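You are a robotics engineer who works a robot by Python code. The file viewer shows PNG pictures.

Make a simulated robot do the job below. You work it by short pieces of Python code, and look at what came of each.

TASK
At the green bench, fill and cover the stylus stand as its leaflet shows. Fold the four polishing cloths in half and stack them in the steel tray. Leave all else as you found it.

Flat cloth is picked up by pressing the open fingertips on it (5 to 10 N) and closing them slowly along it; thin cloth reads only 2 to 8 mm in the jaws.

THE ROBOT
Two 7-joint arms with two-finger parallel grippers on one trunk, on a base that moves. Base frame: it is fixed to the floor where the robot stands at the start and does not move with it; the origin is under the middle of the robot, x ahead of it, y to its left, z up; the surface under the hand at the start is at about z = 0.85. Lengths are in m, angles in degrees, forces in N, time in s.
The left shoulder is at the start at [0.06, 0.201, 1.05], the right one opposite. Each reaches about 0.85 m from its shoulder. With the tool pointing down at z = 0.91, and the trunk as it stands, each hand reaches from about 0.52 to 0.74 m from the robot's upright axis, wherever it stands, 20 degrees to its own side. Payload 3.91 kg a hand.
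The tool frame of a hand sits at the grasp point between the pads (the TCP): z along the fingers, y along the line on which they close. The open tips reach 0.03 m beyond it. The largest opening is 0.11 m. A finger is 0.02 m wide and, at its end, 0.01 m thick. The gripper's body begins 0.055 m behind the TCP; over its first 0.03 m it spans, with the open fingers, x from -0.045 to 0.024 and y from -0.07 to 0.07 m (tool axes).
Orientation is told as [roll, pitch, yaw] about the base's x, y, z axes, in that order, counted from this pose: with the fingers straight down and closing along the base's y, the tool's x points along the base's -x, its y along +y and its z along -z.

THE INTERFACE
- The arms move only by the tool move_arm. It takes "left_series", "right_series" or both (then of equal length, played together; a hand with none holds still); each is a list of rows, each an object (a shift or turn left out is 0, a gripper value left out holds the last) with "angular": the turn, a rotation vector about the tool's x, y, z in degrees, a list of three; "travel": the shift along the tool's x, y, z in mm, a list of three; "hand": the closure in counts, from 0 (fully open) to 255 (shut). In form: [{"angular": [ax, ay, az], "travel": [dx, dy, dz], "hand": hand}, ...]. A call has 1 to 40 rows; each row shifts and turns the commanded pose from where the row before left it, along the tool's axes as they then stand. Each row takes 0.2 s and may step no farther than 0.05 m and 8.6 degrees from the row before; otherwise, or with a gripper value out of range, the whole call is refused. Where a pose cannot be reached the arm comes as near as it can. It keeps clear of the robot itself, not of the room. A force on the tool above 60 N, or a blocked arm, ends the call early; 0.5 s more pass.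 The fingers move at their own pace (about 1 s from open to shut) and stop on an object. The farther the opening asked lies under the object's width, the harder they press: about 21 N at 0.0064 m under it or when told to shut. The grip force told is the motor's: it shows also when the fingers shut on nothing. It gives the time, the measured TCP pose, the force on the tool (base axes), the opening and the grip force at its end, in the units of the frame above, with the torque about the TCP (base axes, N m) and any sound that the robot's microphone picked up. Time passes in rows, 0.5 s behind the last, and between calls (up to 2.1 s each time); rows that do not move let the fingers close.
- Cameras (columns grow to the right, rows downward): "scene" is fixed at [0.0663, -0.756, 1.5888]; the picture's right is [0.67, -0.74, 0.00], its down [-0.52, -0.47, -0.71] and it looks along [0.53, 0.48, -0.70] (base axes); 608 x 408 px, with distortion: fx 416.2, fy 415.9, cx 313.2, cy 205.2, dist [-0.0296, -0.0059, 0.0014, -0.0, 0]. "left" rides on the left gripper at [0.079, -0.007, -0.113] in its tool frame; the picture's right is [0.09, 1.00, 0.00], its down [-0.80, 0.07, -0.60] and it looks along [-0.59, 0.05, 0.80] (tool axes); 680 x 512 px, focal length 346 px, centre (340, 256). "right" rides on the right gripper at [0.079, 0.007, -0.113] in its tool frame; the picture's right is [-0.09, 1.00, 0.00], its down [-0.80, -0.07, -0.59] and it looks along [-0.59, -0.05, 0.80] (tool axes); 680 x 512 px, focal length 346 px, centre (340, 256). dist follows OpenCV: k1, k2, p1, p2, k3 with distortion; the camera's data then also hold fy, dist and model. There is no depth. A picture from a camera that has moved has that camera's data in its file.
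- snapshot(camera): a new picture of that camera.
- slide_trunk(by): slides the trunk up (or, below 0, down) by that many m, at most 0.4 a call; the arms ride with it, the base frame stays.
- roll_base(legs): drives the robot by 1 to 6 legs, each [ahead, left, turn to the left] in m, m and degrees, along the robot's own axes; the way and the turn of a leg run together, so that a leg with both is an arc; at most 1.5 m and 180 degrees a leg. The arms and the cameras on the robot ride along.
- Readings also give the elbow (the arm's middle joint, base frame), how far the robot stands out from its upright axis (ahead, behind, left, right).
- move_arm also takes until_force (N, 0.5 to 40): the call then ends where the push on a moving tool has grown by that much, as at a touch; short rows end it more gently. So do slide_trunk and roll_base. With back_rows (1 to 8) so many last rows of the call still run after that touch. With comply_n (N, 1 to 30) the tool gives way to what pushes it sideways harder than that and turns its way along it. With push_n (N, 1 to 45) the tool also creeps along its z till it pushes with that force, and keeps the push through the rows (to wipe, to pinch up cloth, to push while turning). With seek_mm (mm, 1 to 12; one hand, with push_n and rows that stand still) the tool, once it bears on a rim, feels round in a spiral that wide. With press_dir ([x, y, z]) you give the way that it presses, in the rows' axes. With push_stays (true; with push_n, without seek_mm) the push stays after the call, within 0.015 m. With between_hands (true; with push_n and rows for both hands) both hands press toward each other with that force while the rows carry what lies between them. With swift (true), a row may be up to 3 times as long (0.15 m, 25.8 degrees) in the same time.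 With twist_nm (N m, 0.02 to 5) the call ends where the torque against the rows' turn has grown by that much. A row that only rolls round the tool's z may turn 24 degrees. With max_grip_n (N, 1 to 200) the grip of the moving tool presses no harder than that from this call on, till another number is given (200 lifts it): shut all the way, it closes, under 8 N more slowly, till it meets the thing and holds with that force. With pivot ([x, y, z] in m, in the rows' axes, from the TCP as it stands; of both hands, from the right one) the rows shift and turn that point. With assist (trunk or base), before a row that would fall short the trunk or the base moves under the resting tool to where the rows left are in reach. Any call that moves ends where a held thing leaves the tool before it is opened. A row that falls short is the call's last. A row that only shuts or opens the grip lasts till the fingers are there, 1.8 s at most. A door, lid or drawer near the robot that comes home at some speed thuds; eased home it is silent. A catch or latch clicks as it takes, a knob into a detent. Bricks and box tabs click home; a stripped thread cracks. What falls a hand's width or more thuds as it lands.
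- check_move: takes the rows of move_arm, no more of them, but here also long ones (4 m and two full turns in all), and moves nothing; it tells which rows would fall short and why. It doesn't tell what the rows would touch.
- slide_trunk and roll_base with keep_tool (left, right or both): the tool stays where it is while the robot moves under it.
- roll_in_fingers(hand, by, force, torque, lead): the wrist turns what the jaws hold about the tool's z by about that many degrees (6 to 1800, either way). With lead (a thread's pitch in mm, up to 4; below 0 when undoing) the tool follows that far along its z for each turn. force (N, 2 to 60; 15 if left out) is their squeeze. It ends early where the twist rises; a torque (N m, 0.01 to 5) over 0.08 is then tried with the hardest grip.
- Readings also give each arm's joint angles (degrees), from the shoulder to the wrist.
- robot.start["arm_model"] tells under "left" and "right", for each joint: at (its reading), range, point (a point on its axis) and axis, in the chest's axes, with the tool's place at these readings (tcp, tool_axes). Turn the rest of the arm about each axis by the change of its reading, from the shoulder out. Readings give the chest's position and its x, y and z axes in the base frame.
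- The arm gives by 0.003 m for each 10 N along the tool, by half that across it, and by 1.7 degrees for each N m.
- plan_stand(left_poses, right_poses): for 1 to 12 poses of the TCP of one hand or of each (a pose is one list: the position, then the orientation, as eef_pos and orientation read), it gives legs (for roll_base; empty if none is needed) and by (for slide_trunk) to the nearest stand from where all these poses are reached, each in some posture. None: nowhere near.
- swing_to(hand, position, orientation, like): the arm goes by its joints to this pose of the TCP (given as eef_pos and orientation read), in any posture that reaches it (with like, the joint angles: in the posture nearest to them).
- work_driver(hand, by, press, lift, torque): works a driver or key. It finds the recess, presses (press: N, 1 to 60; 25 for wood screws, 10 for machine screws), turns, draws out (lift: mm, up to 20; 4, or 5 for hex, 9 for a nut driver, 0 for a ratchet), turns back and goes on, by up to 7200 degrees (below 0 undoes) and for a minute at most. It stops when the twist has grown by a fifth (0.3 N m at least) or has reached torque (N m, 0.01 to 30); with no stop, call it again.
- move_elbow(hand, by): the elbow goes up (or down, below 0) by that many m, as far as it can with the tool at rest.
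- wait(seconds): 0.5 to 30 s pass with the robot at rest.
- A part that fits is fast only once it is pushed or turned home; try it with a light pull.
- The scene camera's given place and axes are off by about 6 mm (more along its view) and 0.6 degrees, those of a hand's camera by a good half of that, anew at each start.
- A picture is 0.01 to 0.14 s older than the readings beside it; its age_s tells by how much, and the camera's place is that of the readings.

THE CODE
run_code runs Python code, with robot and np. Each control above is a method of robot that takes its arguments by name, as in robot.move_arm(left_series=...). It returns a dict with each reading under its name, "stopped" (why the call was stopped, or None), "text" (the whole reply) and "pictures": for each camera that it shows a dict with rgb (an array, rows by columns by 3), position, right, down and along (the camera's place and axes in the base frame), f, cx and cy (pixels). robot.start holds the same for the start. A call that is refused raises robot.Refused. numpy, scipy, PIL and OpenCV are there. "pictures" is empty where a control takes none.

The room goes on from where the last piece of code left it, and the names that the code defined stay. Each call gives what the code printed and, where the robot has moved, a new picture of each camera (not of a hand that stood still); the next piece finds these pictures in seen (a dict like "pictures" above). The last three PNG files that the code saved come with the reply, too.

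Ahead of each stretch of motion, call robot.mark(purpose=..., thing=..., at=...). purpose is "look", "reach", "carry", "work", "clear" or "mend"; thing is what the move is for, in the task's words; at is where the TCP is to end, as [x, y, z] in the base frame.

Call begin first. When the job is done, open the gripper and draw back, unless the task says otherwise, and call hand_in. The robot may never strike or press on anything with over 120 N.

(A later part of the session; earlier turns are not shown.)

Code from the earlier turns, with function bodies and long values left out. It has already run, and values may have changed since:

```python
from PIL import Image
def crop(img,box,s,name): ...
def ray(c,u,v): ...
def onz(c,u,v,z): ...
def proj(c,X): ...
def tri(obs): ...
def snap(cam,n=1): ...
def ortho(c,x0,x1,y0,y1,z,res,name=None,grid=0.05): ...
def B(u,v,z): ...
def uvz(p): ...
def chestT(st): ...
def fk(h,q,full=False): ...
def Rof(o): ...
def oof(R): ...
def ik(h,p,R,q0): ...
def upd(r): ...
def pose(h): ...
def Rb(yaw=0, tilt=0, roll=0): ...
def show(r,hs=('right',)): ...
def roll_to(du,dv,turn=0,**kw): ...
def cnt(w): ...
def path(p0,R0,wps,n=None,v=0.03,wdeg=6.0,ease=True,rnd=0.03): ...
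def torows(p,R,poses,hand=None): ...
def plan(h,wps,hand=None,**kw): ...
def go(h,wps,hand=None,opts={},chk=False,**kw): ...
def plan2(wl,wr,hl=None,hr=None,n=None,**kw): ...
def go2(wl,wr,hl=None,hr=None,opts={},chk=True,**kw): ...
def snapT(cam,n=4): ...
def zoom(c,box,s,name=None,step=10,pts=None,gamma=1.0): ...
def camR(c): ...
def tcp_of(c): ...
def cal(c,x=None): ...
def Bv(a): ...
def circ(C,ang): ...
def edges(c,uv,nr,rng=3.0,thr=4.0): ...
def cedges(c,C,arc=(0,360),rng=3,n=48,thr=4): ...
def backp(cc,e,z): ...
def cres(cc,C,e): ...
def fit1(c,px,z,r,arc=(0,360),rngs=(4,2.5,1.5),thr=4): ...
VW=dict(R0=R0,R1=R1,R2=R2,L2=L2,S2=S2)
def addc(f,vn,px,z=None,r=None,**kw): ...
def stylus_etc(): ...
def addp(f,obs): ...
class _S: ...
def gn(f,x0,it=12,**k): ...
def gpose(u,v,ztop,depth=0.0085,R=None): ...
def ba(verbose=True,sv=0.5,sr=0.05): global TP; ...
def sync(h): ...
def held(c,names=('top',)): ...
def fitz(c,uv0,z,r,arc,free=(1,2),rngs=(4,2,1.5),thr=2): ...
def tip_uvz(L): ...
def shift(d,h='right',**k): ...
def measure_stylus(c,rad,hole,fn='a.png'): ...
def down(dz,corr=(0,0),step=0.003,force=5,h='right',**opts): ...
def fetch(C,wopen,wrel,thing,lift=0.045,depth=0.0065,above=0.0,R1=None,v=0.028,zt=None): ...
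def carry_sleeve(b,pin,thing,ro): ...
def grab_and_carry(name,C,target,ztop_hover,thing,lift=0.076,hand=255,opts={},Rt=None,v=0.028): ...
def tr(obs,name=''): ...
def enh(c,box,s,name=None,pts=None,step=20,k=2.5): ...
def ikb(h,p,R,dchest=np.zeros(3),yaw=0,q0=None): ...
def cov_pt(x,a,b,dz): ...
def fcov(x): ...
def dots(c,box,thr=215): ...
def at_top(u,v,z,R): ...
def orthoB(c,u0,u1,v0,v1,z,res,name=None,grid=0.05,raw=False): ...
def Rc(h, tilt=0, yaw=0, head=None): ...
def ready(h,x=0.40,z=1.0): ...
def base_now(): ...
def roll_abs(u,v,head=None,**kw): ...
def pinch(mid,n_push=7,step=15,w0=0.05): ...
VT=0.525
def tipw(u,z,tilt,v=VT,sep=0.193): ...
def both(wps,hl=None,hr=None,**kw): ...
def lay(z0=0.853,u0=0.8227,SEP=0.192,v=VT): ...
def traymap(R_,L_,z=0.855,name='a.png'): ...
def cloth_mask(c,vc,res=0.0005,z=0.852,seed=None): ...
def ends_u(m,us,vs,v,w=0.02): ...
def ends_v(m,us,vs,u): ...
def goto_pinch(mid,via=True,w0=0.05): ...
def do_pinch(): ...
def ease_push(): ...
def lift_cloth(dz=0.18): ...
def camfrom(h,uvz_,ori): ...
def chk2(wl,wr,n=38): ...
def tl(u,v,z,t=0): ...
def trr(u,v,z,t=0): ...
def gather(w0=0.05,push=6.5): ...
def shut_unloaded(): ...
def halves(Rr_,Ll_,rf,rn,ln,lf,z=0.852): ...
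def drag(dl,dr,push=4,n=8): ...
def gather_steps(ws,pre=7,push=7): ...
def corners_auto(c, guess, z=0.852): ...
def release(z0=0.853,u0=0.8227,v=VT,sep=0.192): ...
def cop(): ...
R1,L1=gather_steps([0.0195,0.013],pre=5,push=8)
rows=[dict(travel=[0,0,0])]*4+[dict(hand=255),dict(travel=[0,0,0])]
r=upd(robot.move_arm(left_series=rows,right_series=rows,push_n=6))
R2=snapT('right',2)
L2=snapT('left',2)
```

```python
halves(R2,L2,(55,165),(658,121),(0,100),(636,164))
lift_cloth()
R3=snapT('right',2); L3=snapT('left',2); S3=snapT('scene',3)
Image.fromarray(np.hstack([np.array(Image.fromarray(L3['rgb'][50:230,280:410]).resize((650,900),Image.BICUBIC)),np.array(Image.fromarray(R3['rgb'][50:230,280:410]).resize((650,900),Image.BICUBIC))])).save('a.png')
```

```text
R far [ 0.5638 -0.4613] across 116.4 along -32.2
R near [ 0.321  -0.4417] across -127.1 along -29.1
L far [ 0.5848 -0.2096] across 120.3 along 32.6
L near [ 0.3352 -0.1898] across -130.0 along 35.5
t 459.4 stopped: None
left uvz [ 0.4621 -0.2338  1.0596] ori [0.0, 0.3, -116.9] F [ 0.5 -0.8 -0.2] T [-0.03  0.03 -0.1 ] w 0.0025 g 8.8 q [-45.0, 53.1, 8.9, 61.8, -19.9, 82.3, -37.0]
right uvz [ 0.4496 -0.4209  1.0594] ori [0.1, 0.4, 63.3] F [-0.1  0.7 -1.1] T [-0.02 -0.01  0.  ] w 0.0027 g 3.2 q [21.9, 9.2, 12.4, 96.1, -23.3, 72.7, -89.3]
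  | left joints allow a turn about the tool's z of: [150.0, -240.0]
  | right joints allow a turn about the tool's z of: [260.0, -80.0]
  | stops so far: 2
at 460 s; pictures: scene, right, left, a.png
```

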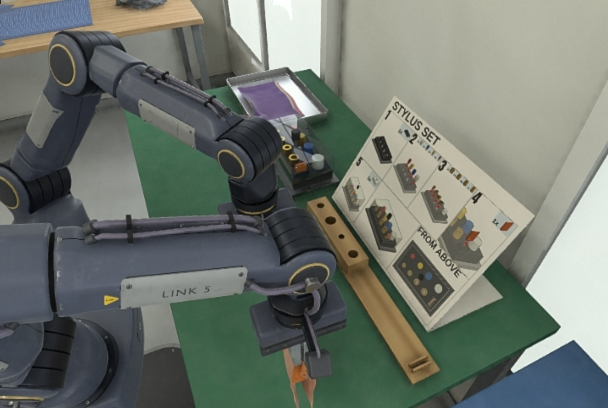

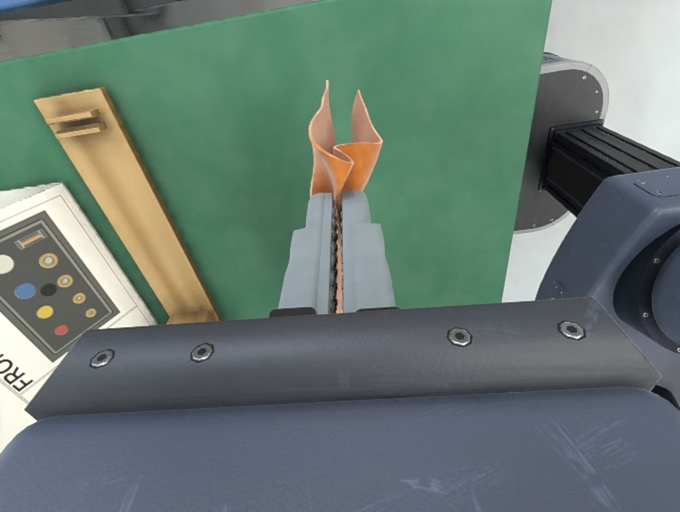

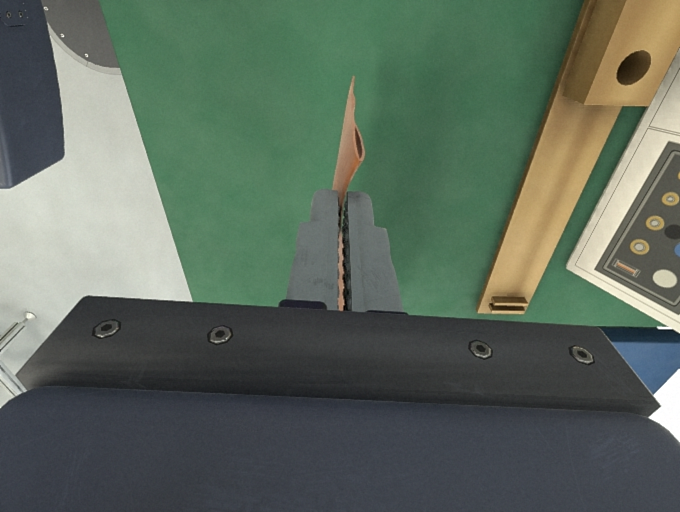

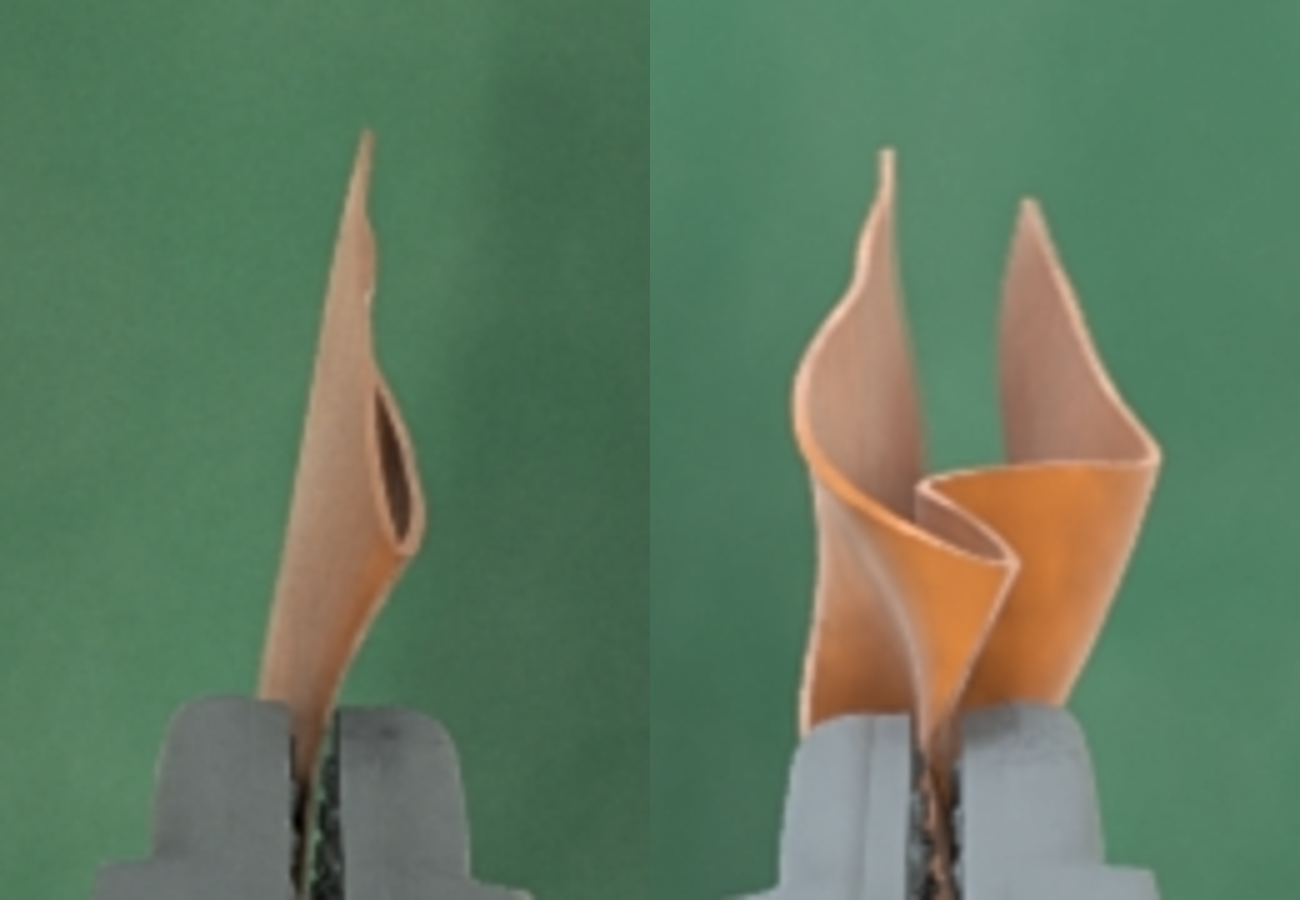

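```python
robot.mark(purpose='carry',thing='orange cloth',at=list(B(0.68,VT,0.908)))
roll_abs(0.045,0.503)
pl,_=sync('left'); pr,_=sync('right'); print(np.linalg.norm(pl-pr))
SEP=0.1865; VC=0.529
both([tipw(0.52,1.043,5,0.47,SEP),tipw(0.68,1.048,18,VC,SEP), tipw(0.826,1.008,30,VC,SEP)],v=0.024,rnd=0.06)
R4=snapT('right',2); L4=snapT('left',2); S4=snapT('scene',3)
Image.fromarray(S4['rgb'][0:180,160:380]).resize((1100,900),Image.BICUBIC).save('a.png')
traymap(R4,L4,z=0.863,name='b.png')
```

```text
t 463.8 stopped: None
left uvz [0.4662 0.3368 1.0593] ori [0.0, 0.3, -116.6] F [ 0.8 -0.2  0. ] T [-0.12  0.07 -0.09] w 0.0025 g 8.9 q [-44.9, 53.1, 8.9, 61.8, -19.9, 82.3, -37.0]
right uvz [0.4547 0.1497 1.0594] ori [0.1, 0.4, 63.6] F [ 0.1  0.9 -0.9] T [-0.04  0.02 -0.01] w 0.0027 g 2.4 q [21.9, 9.2, 12.4, 96.1, -23.3, 72.7, -89.3]
  | stops so far: 2
base [0.0431 0.5015] -22.61
0.18769832824400604
t 471.7 stopped: None
left uvz [0.8103 0.622  1.0337] ori [30.2, -0.2, -113.0] F [ 0.6 -0.2  0.1] T [-0.06  0.07 -0.11] w 0.0025 g 9.1 q [-12.0, 64.6, 2.6, 29.6, -29.4, 61.1, -74.5]
right uvz [0.81   0.4355 1.0338] ori [-30.1, 0.0, 67.0] F [-0.1  0.7 -0.8] T [-0.06 -0.05 -0.05] w 0.0027 g 2.7 q [-13.4, 69.0, 15.6, 24.5, -44.3, 65.8, -68.1]
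  | left joints allow a turn about the tool's z of: [100.0, -260.0]
  | right joints allow a turn about the tool's z of: [240.0, -100.0]
  | stops so far: 2
at 472 s; pictures: scene, right, left, a.png, b.png
```

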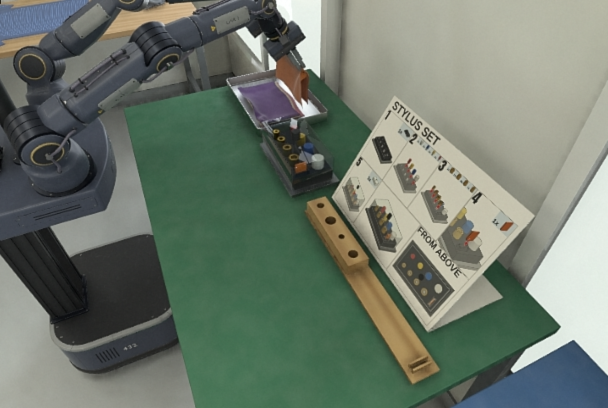

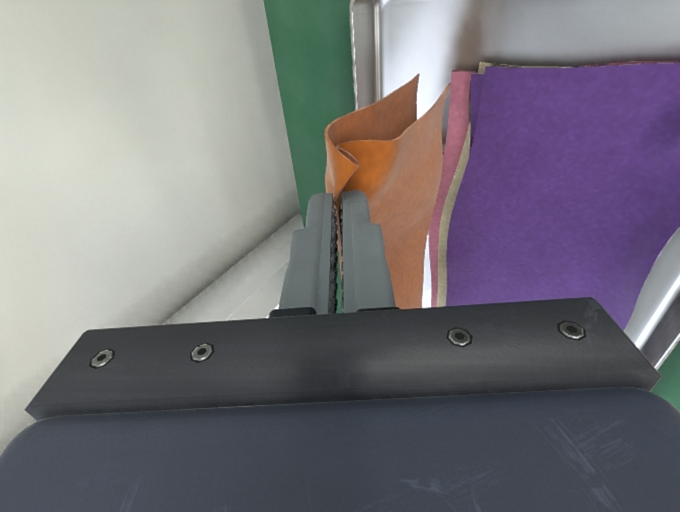

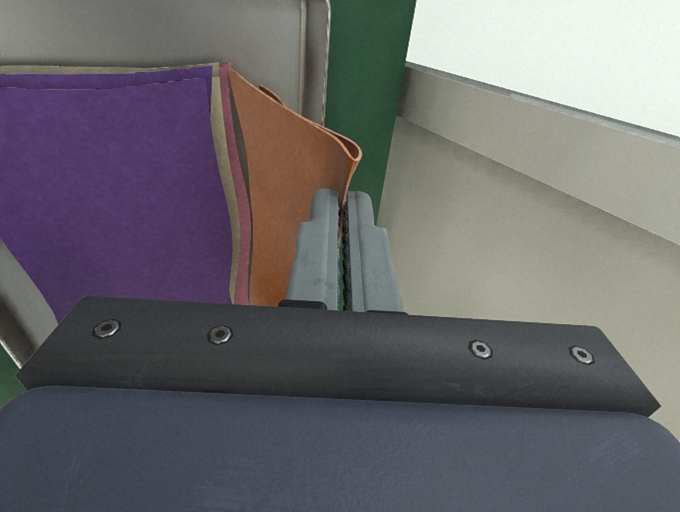

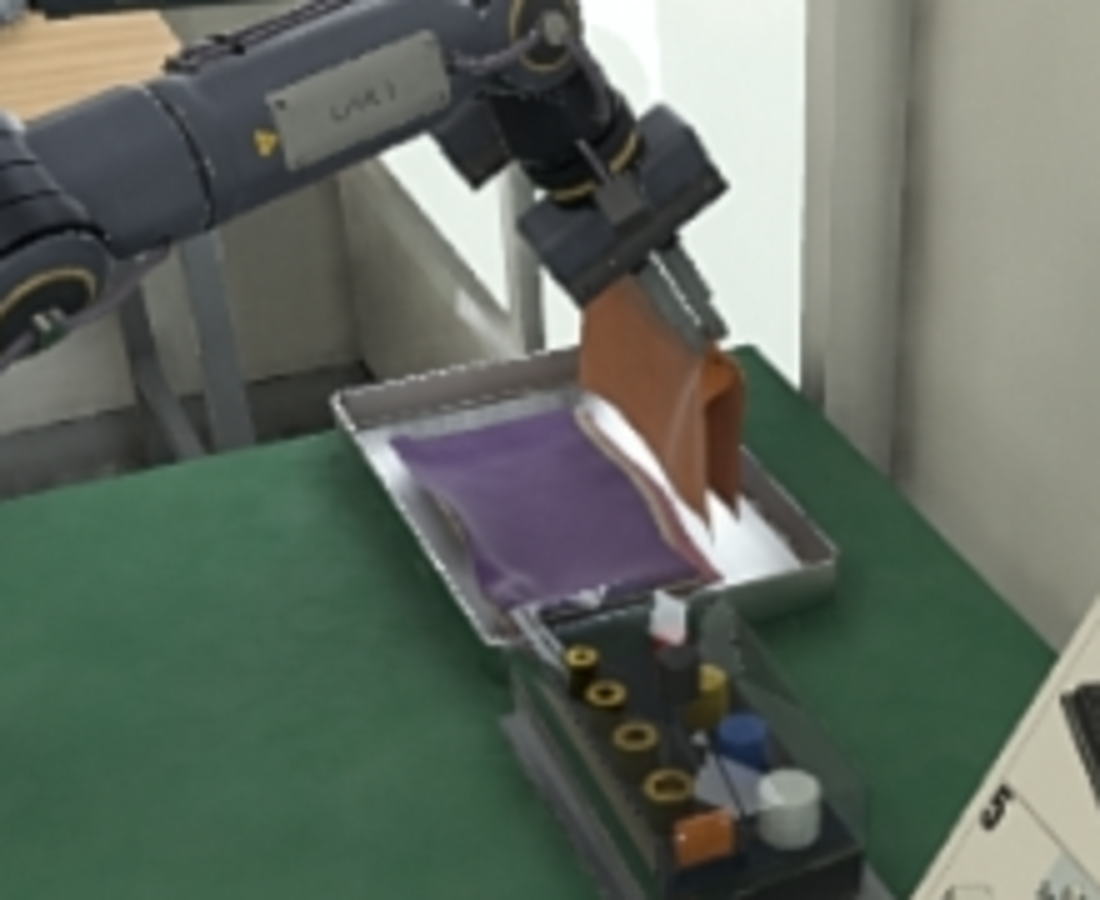

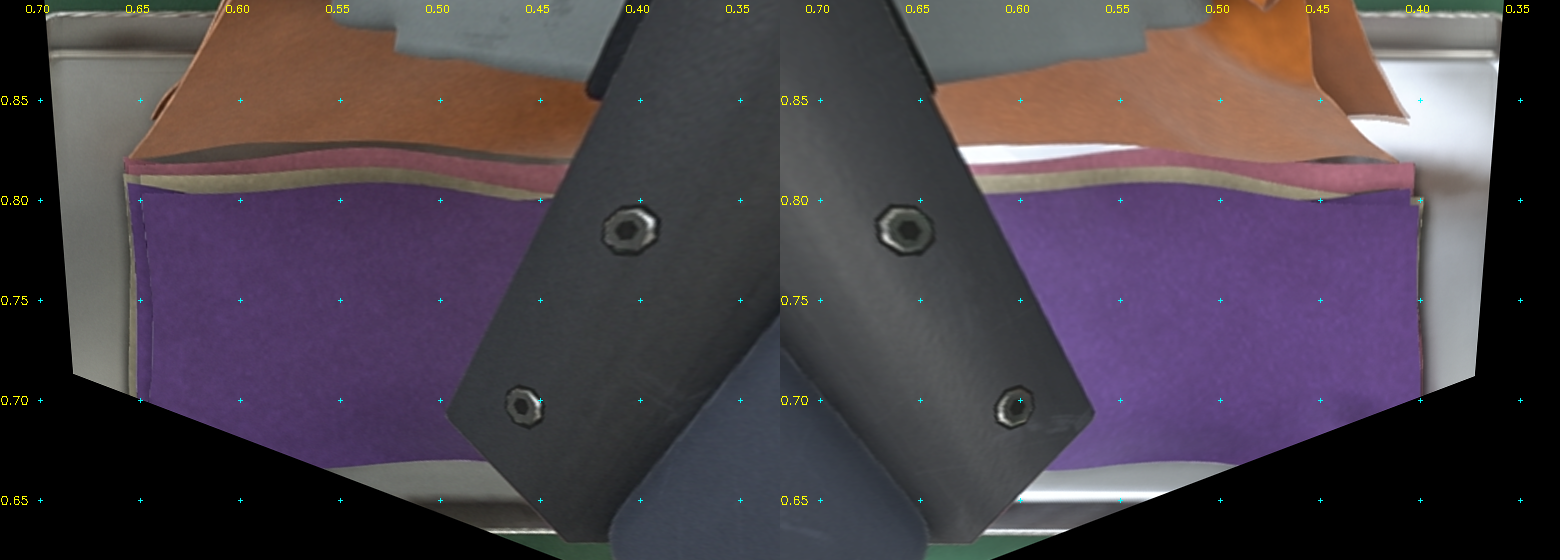

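```python
sync('left'); sync('right')
pts=[(0.826,0.997),(0.810,0.987),(0.787,0.973),(0.758,0.949),(0.727,0.920),(0.704,0.897),(0.689,0.880)]
both([tipw(a,b,30,VC,SEP) for a,b in pts],v=0.011,rnd=0.010)
R5=snapT('right',2); L5=snapT('left',2); S5=snapT('scene',3)
traymap(R5,L5,z=0.866,name='b.png')
```

```text
t 478.1 stopped: None
left uvz [0.6727 0.6223 0.9067] ori [29.7, 0.0, -113.0] F [ 0.8 -0.2  0. ] T [-0.05  0.07 -0.1 ] w 0.0025 g 8.7 q [-18.6, 49.2, -11.6, 86.2, -39.6, 23.5, -49.1]
right uvz [0.6741 0.4357 0.9062] ori [-30.0, 0.1, 67.0] F [-0.   0.5 -1.2] T [-0.05 -0.08 -0.04] w 0.0027 g 2.8 q [-14.0, 52.0, 3.5, 83.5, -60.0, 32.7, -30.7]
  | left joints allow a turn about the tool's z of: [140.0, -300.0]
  | right joints allow a turn about the tool's z of: [290.0, -150.0]
  | stops so far: 2
at 478 s; pictures: scene, right, left, b.png
```

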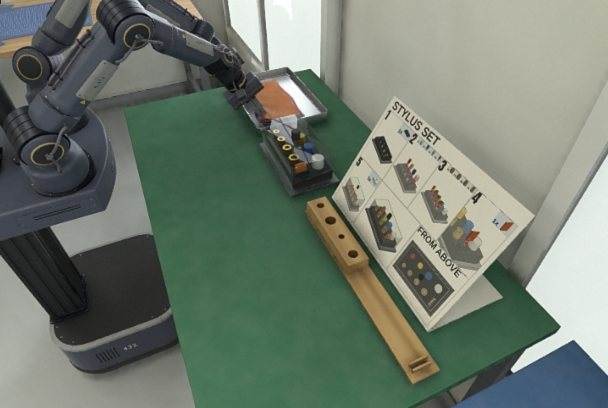

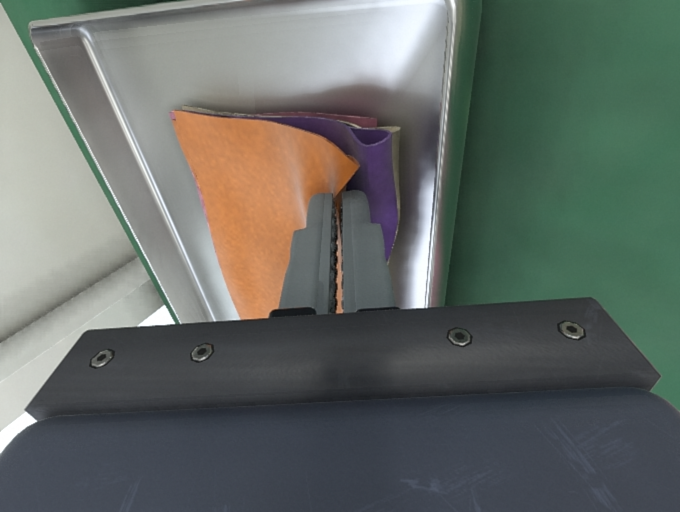

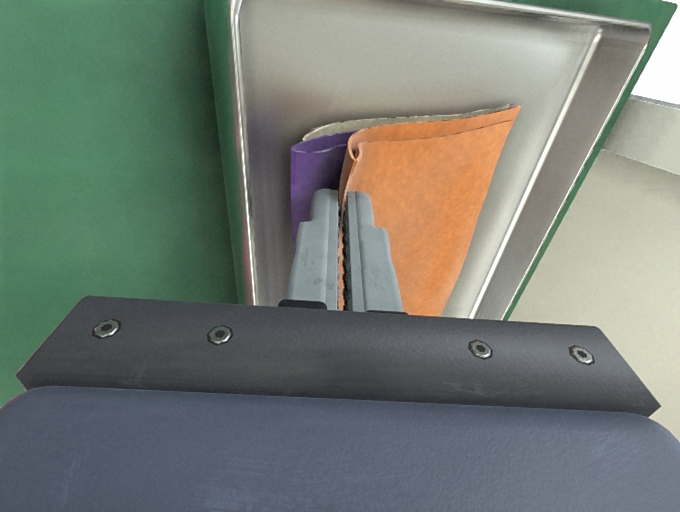

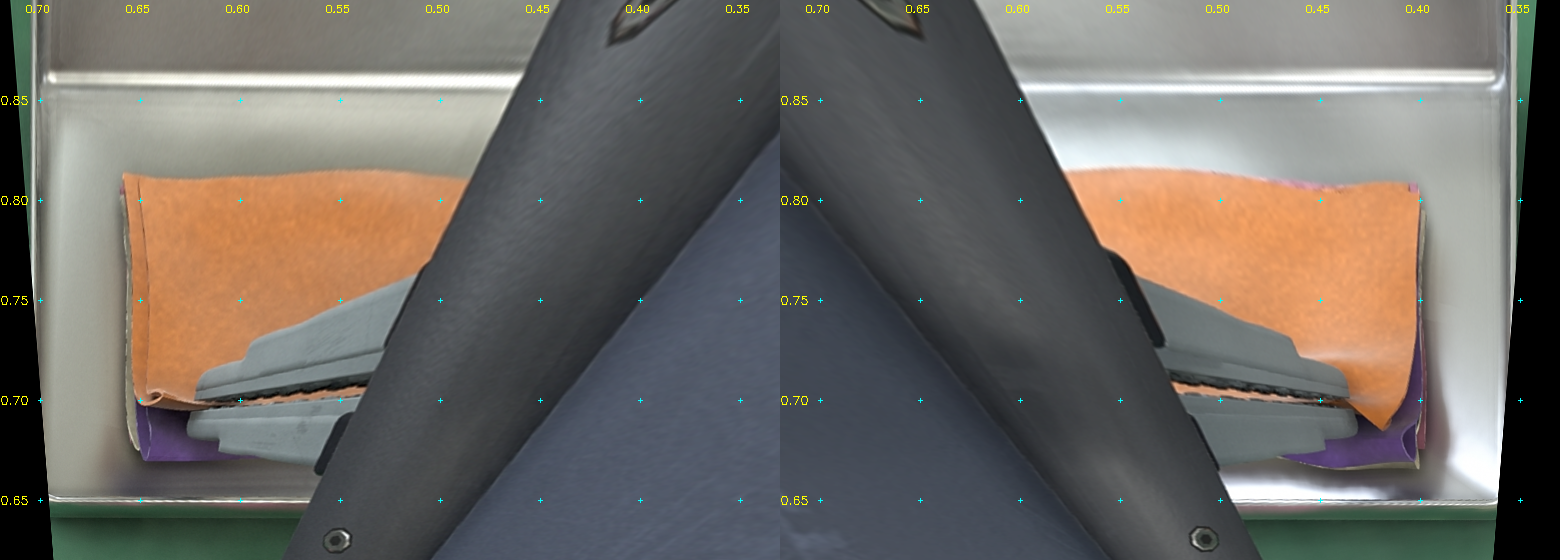

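```python
release(0.867,0.811,VC,SEP)
R6=snapT('right',2); L6=snapT('left',2); S6=snapT('scene',4)
traymap(R6,L6,z=0.866,name='b.png')
Image.fromarray(S6['rgb'][40:180,200:360]).resize((1120,980),Image.BICUBIC).save('a.png')
Image.fromarray(np.hstack([np.array(Image.fromarray(L6['rgb'][70:320,290:520]).resize((690,750),Image.BICUBIC)),np.array(Image.fromarray(R6['rgb'][70:320,160:390]).resize((690,750),Image.BICUBIC))])).save('c.png')
```

```text
t 481.2 stopped: None
left uvz [0.633  0.6247 0.9986] ori [20.3, -0.1, -113.1] F [ 0.7 -0.3  0.1] T [-0.03  0.05 -0.1 ] w 0.0185 g 0.2 q [-16.8, 37.9, -2.5, 83.6, -30.7, 46.8, -60.0]
right uvz [0.6348 0.4334 0.9979] ori [-19.7, -0.1, 67.0] F [ 0.1  0.5 -0.8] T [-0.07 -0.02 -0.03] w 0.0176 g 0.0 q [-11.7, 42.5, 13.8, 80.1, -44.2, 54.1, -46.7]
  | left joints allow a turn about the tool's z of: [120.0, -290.0]
  | right joints allow a turn about the tool's z of: [280.0, -130.0]
  | stops so far: 2
at 481 s; pictures: scene, right, left, b.png, a.png, c.png
```

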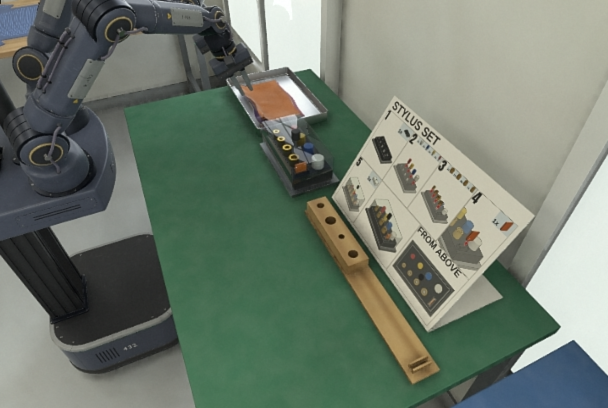

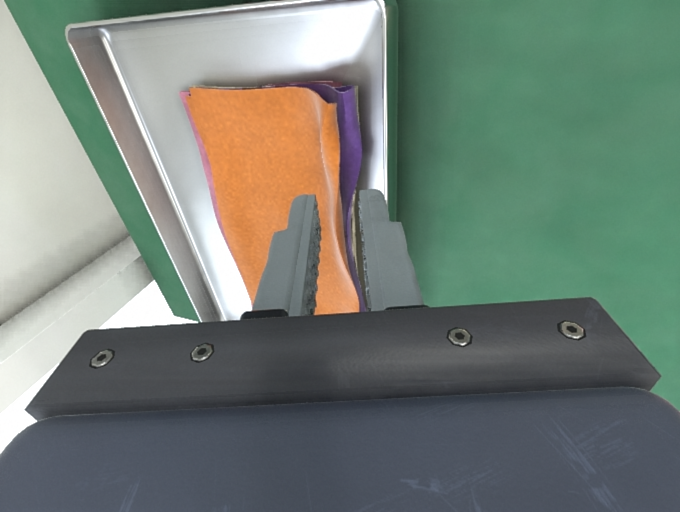

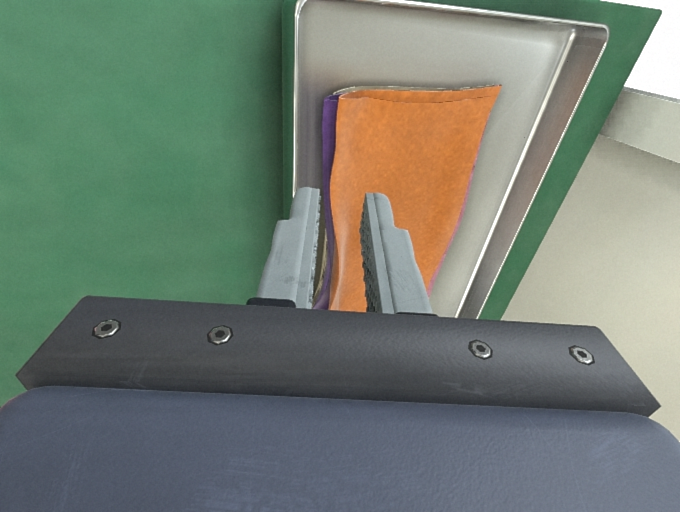

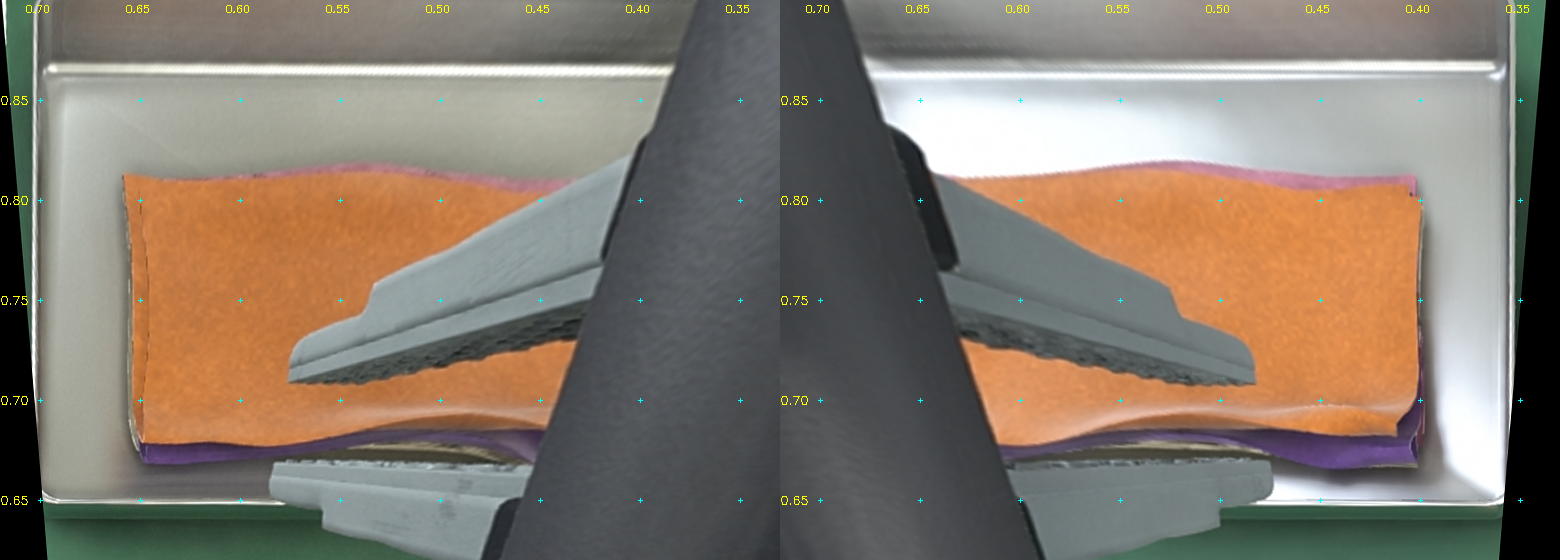

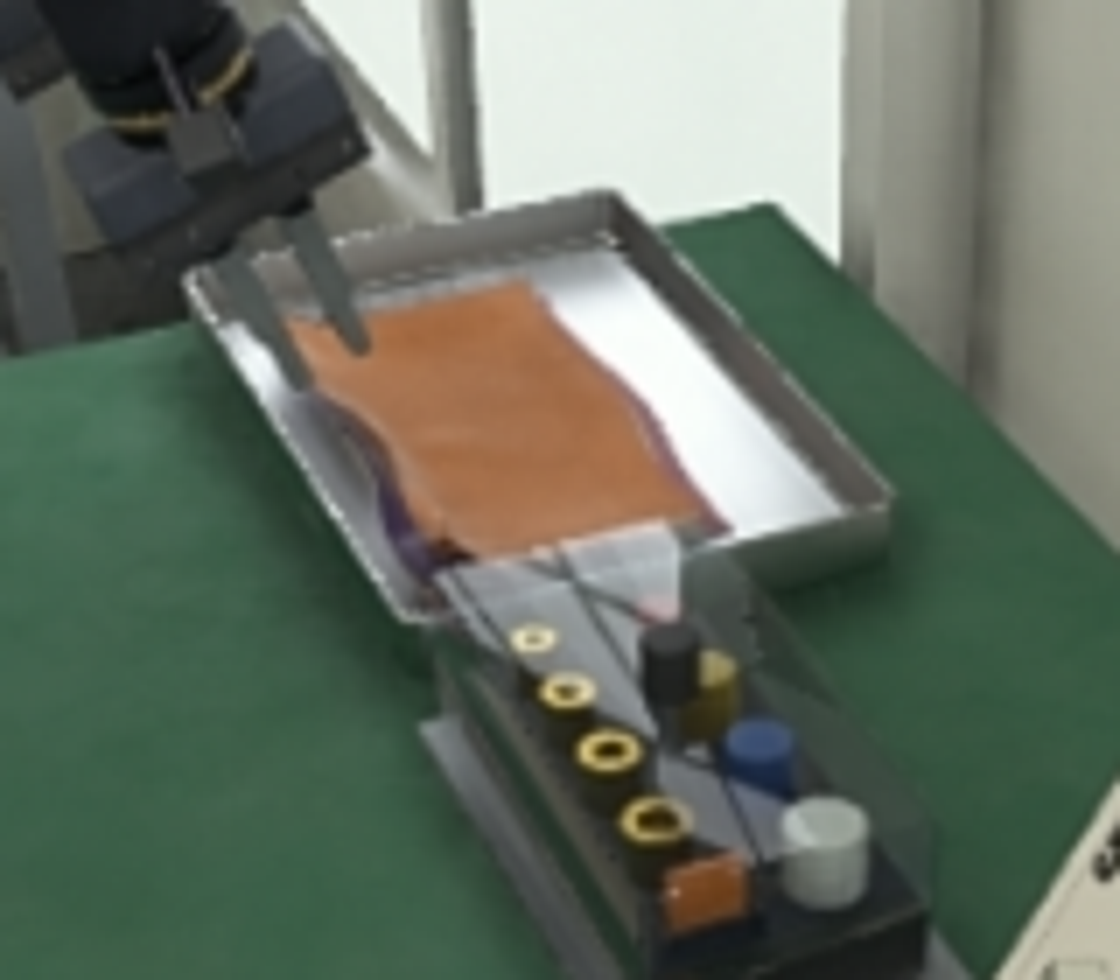

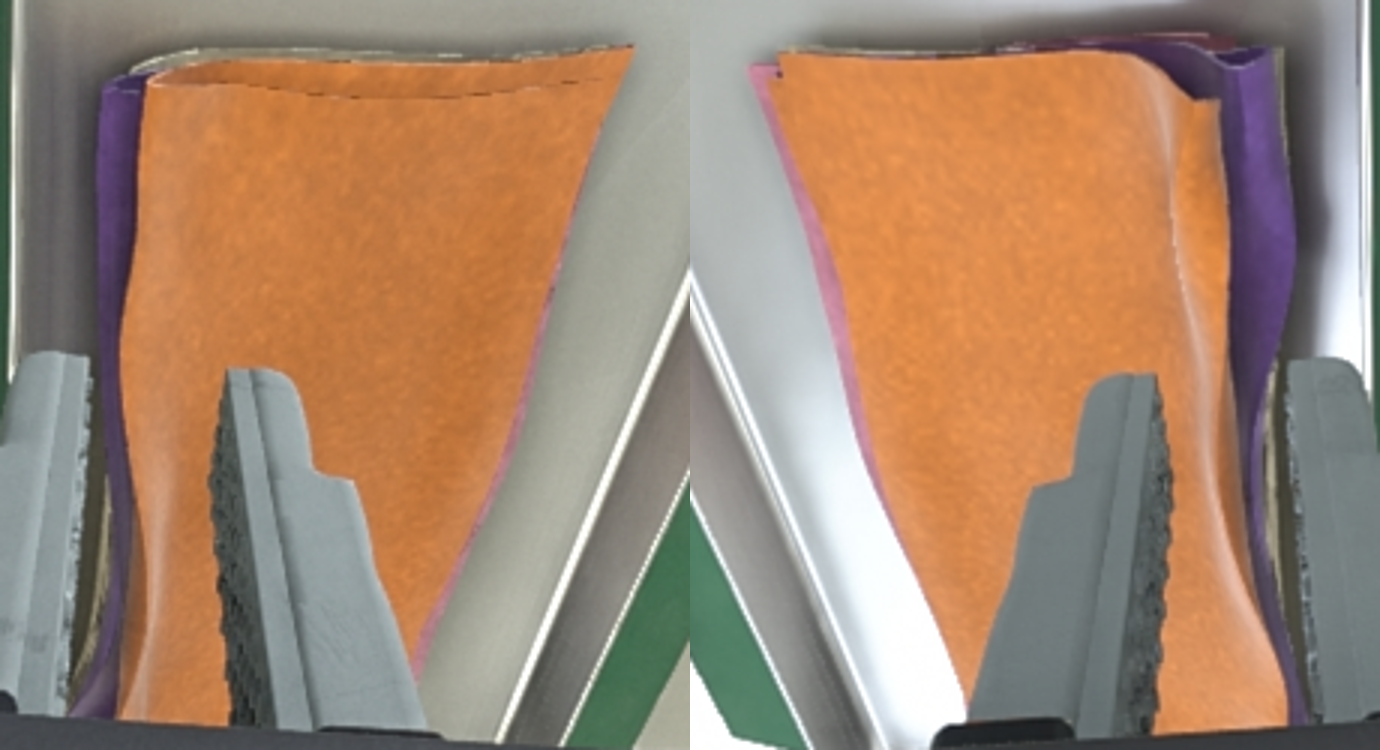

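```python
VW.update(R6=R6,L6=L6,S6=S6)
sp=lambda x,y:(200+x/7-0.5,40+y/7-0.5)
print('orange crease R end',tr({'R6':(336,103),'S6':sp(428,535)}))
print('orange crease L end',tr({'L6':(338,97),'S6':sp(282,318)}))
print('purple crease R end',tr({'R6':(353,88),'S6':sp(408,568)}))
for z in (0.87,0.88,0.885,0.89,0.895,0.90):
    a=backp(cal(S6),[sp(355,408),sp(392,450),sp(420,495)],z); b=backp(cal(R6),[(340,275),(330,225),(322,150)],z)
    print(z,a[:,:2].round(3).tolist(),b[:,:2].round(3).tolist())
S6b=snapT('scene',8)
Image.fromarray(S6b['rgb'][75:135,230:300]).resize((1120,960),Image.BICUBIC).save('a.png')
```

```text
[671.18 405.17 894.19] 0.1
orange crease R end [0.67118345 0.40517452 0.89418803]
 [676.64 651.26 877.88] 3.8
orange crease L end [0.67663612 0.65126089 0.87788369]
 [660.95 399.21 884.47] 3.6
purple crease R end [0.66095206 0.39920895 0.8844703 ]
0.87 [[0.688, 0.566], [0.692, 0.521], [0.69, 0.477]] [[0.692, 0.563], [0.696, 0.508], [0.695, 0.443]]
0.88 [[0.683, 0.549], [0.687, 0.504], [0.686, 0.461]] [[0.688, 0.553], [0.691, 0.501], [0.69, 0.44]]
0.885 [[0.681, 0.54], [0.685, 0.496], [0.683, 0.453]] [[0.686, 0.549], [0.689, 0.498], [0.688, 0.438]]
0.89 [[0.679, 0.531], [0.682, 0.488], [0.681, 0.445]] [[0.683, 0.544], [0.687, 0.495], [0.686, 0.436]]
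0.895 [[0.677, 0.523], [0.68, 0.479], [0.679, 0.437]] [[0.681, 0.54], [0.685, 0.491], [0.684, 0.434]]
0.9 [[0.674, 0.514], [0.678, 0.471], [0.676, 0.429]] [[0.679, 0.535], [0.682, 0.488], [0.681, 0.432]]
at 481 s; pictures: a.png
```

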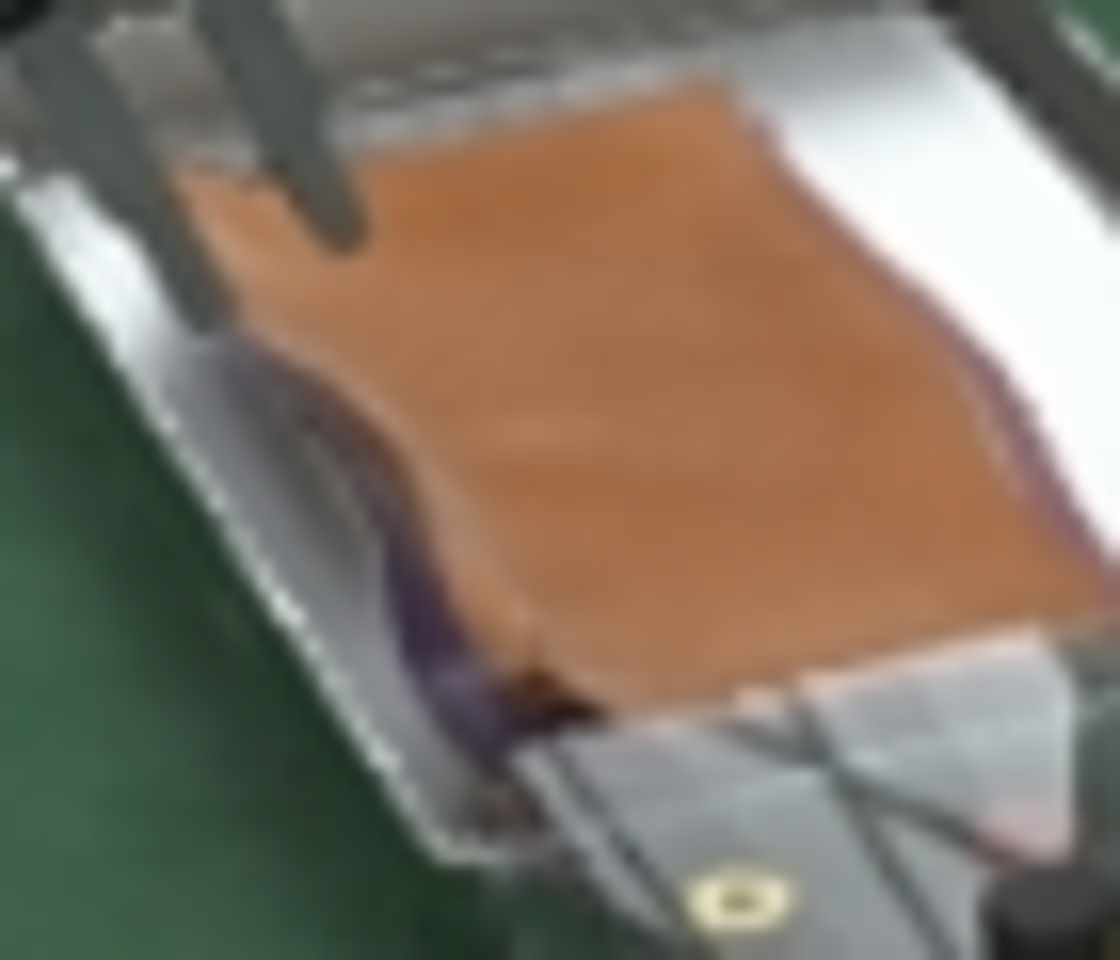

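```python
sync('left'); sync('right')
robot.mark(purpose='work',thing='orange cloth',at=list(B(0.684,0.485,0.897)))
for ss in (0.105,0.115,0.125):
    vv=0.428+ss/2
    wp=[tipw(0.690,0.935,5,vv,ss),tipw(0.692,0.897,3,vv,ss),tipw(0.685,0.867,3,vv,ss)]
    a=plan2([w[0] for w in wp],[w[1] for w in wp],255,255,v=0.014,rnd=0.015)
    t=robot.check_move(**a)['text']; print(ss,len(a['left_series']),t)
    if 'every row is in reach' in t and ss>=0.115: break
assert 'every row is in reach' in t
r=upd(robot.move_arm(**a)); show(r,('left','right'))
R7=snapT('right',2); L7=snapT('left',2)
```

```text
0.105 18 every row is in reach
0.115 18 every row is in reach
t 485.0 stopped: None
left uvz [0.6836 0.5432 0.8976] ori [3.2, -0.1, -112.9] F [0.8 0.2 0.4] T [-0.09  0.07 -0.09] w 0.0 g 14.4 q [-16.2, 67.3, 1.6, 48.9, -23.3, 68.2, -64.4]
right uvz [0.683  0.4273 0.8971] ori [-3.4, 0.0, 66.9] F [ 0.2  0.5 -0.4] T [-0.05 -0.01 -0.01] w 0.0 g 17.1 q [-6.9, 64.4, 15.0, 53.8, -36.7, 68.6, -60.9]
  | left joints allow a turn about the tool's z of: [110.0, -150.0]
  | right joints allow a turn about the tool's z of: [150.0, -120.0]
  | stops so far: 2
at 485 s; pictures: scene, right, left
```

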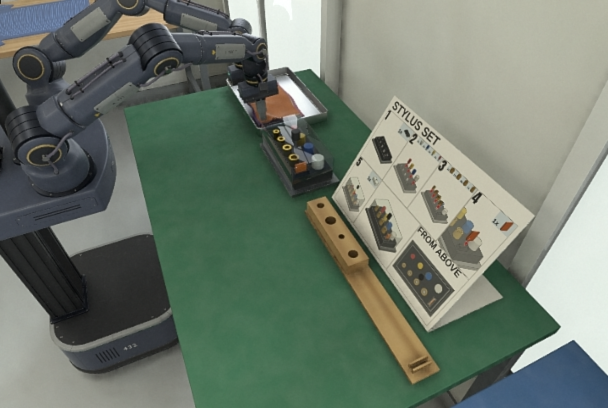

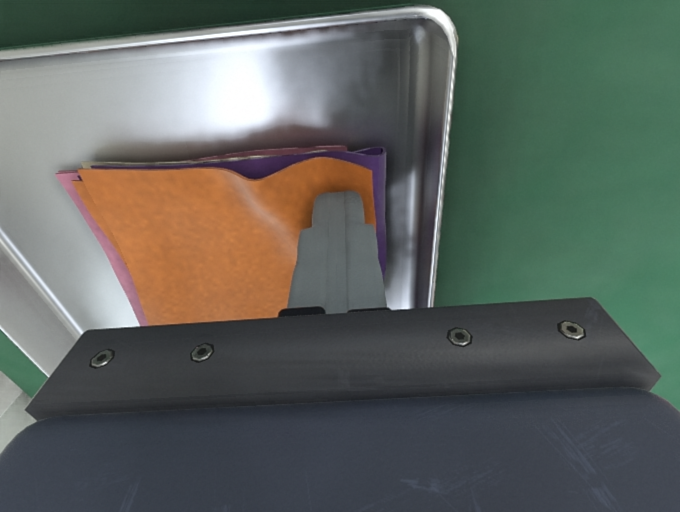

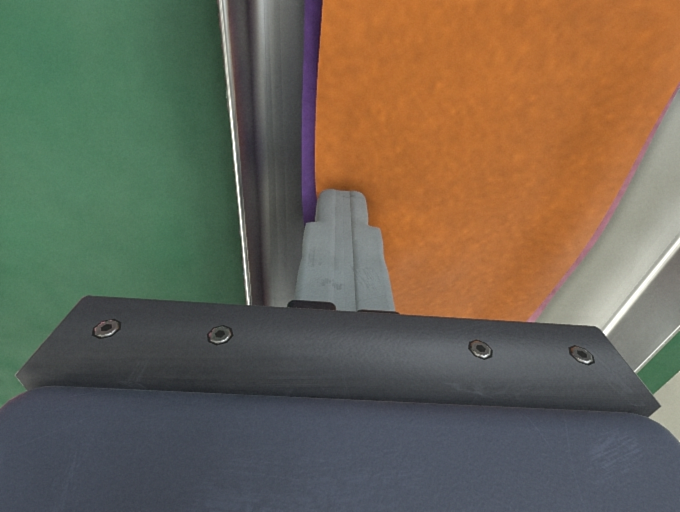

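```python
sync('left'); sync('right')
robot.mark(purpose='clear',thing='orange cloth',at=list(B(0.55,0.505,1.04)))
wp=[tipw(0.684,0.925,3,0.4855,0.118),tipw(0.63,0.985,12,0.50,0.19),tipw(0.56,1.01,20,0.505,0.26)]
a=plan2([w[0] for w in wp],[w[1] for w in wp],v=0.022,rnd=0.03)
n=len(a['left_series'])
for s in a.values():
    for row in s: row.pop('hand',None)
    s[8]['hand']=0
t=robot.check_move(**a)['text']; print(n,t)
assert 'every row is in reach' in t
r=upd(robot.move_arm(**a)); show(r,('left','right'))
R6=snapT('right',3); L6=snapT('left',3); S6=snapT('scene',6)
traymap(R6,L6,z=0.866,name='b.png')
Image.fromarray(S6['rgb'][40:210,200:360]).resize((960,1020),Image.BICUBIC).save('a.png')
```

```text
16 every row is in reach
t 489.0 stopped: None
left uvz [0.5498 0.6363 1.0384] ori [20.0, -0.4, -113.3] F [ 0.8 -0.1  0.1] T [-0.04  0.07 -0.1 ] w 0.1096 g 0.1 q [-19.6, 22.9, -1.5, 99.1, -31.9, 48.2, -56.3]
right uvz [0.5501 0.3755 1.0384] ori [-19.7, 0.2, 67.0] F [ 0.3  0.3 -0.7] T [-0.04  0.   -0.03] w 0.11 g 0.2 q [-6.2, 24.0, 16.9, 99.0, -41.6, 53.0, -47.8]
  | left joints allow a turn about the tool's z of: [130.0, -300.0]
  | right joints allow a turn about the tool's z of: [300.0, -130.0]
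  | stops so far: 2
at 489 s; pictures: scene, right, left, b.png, a.png
```

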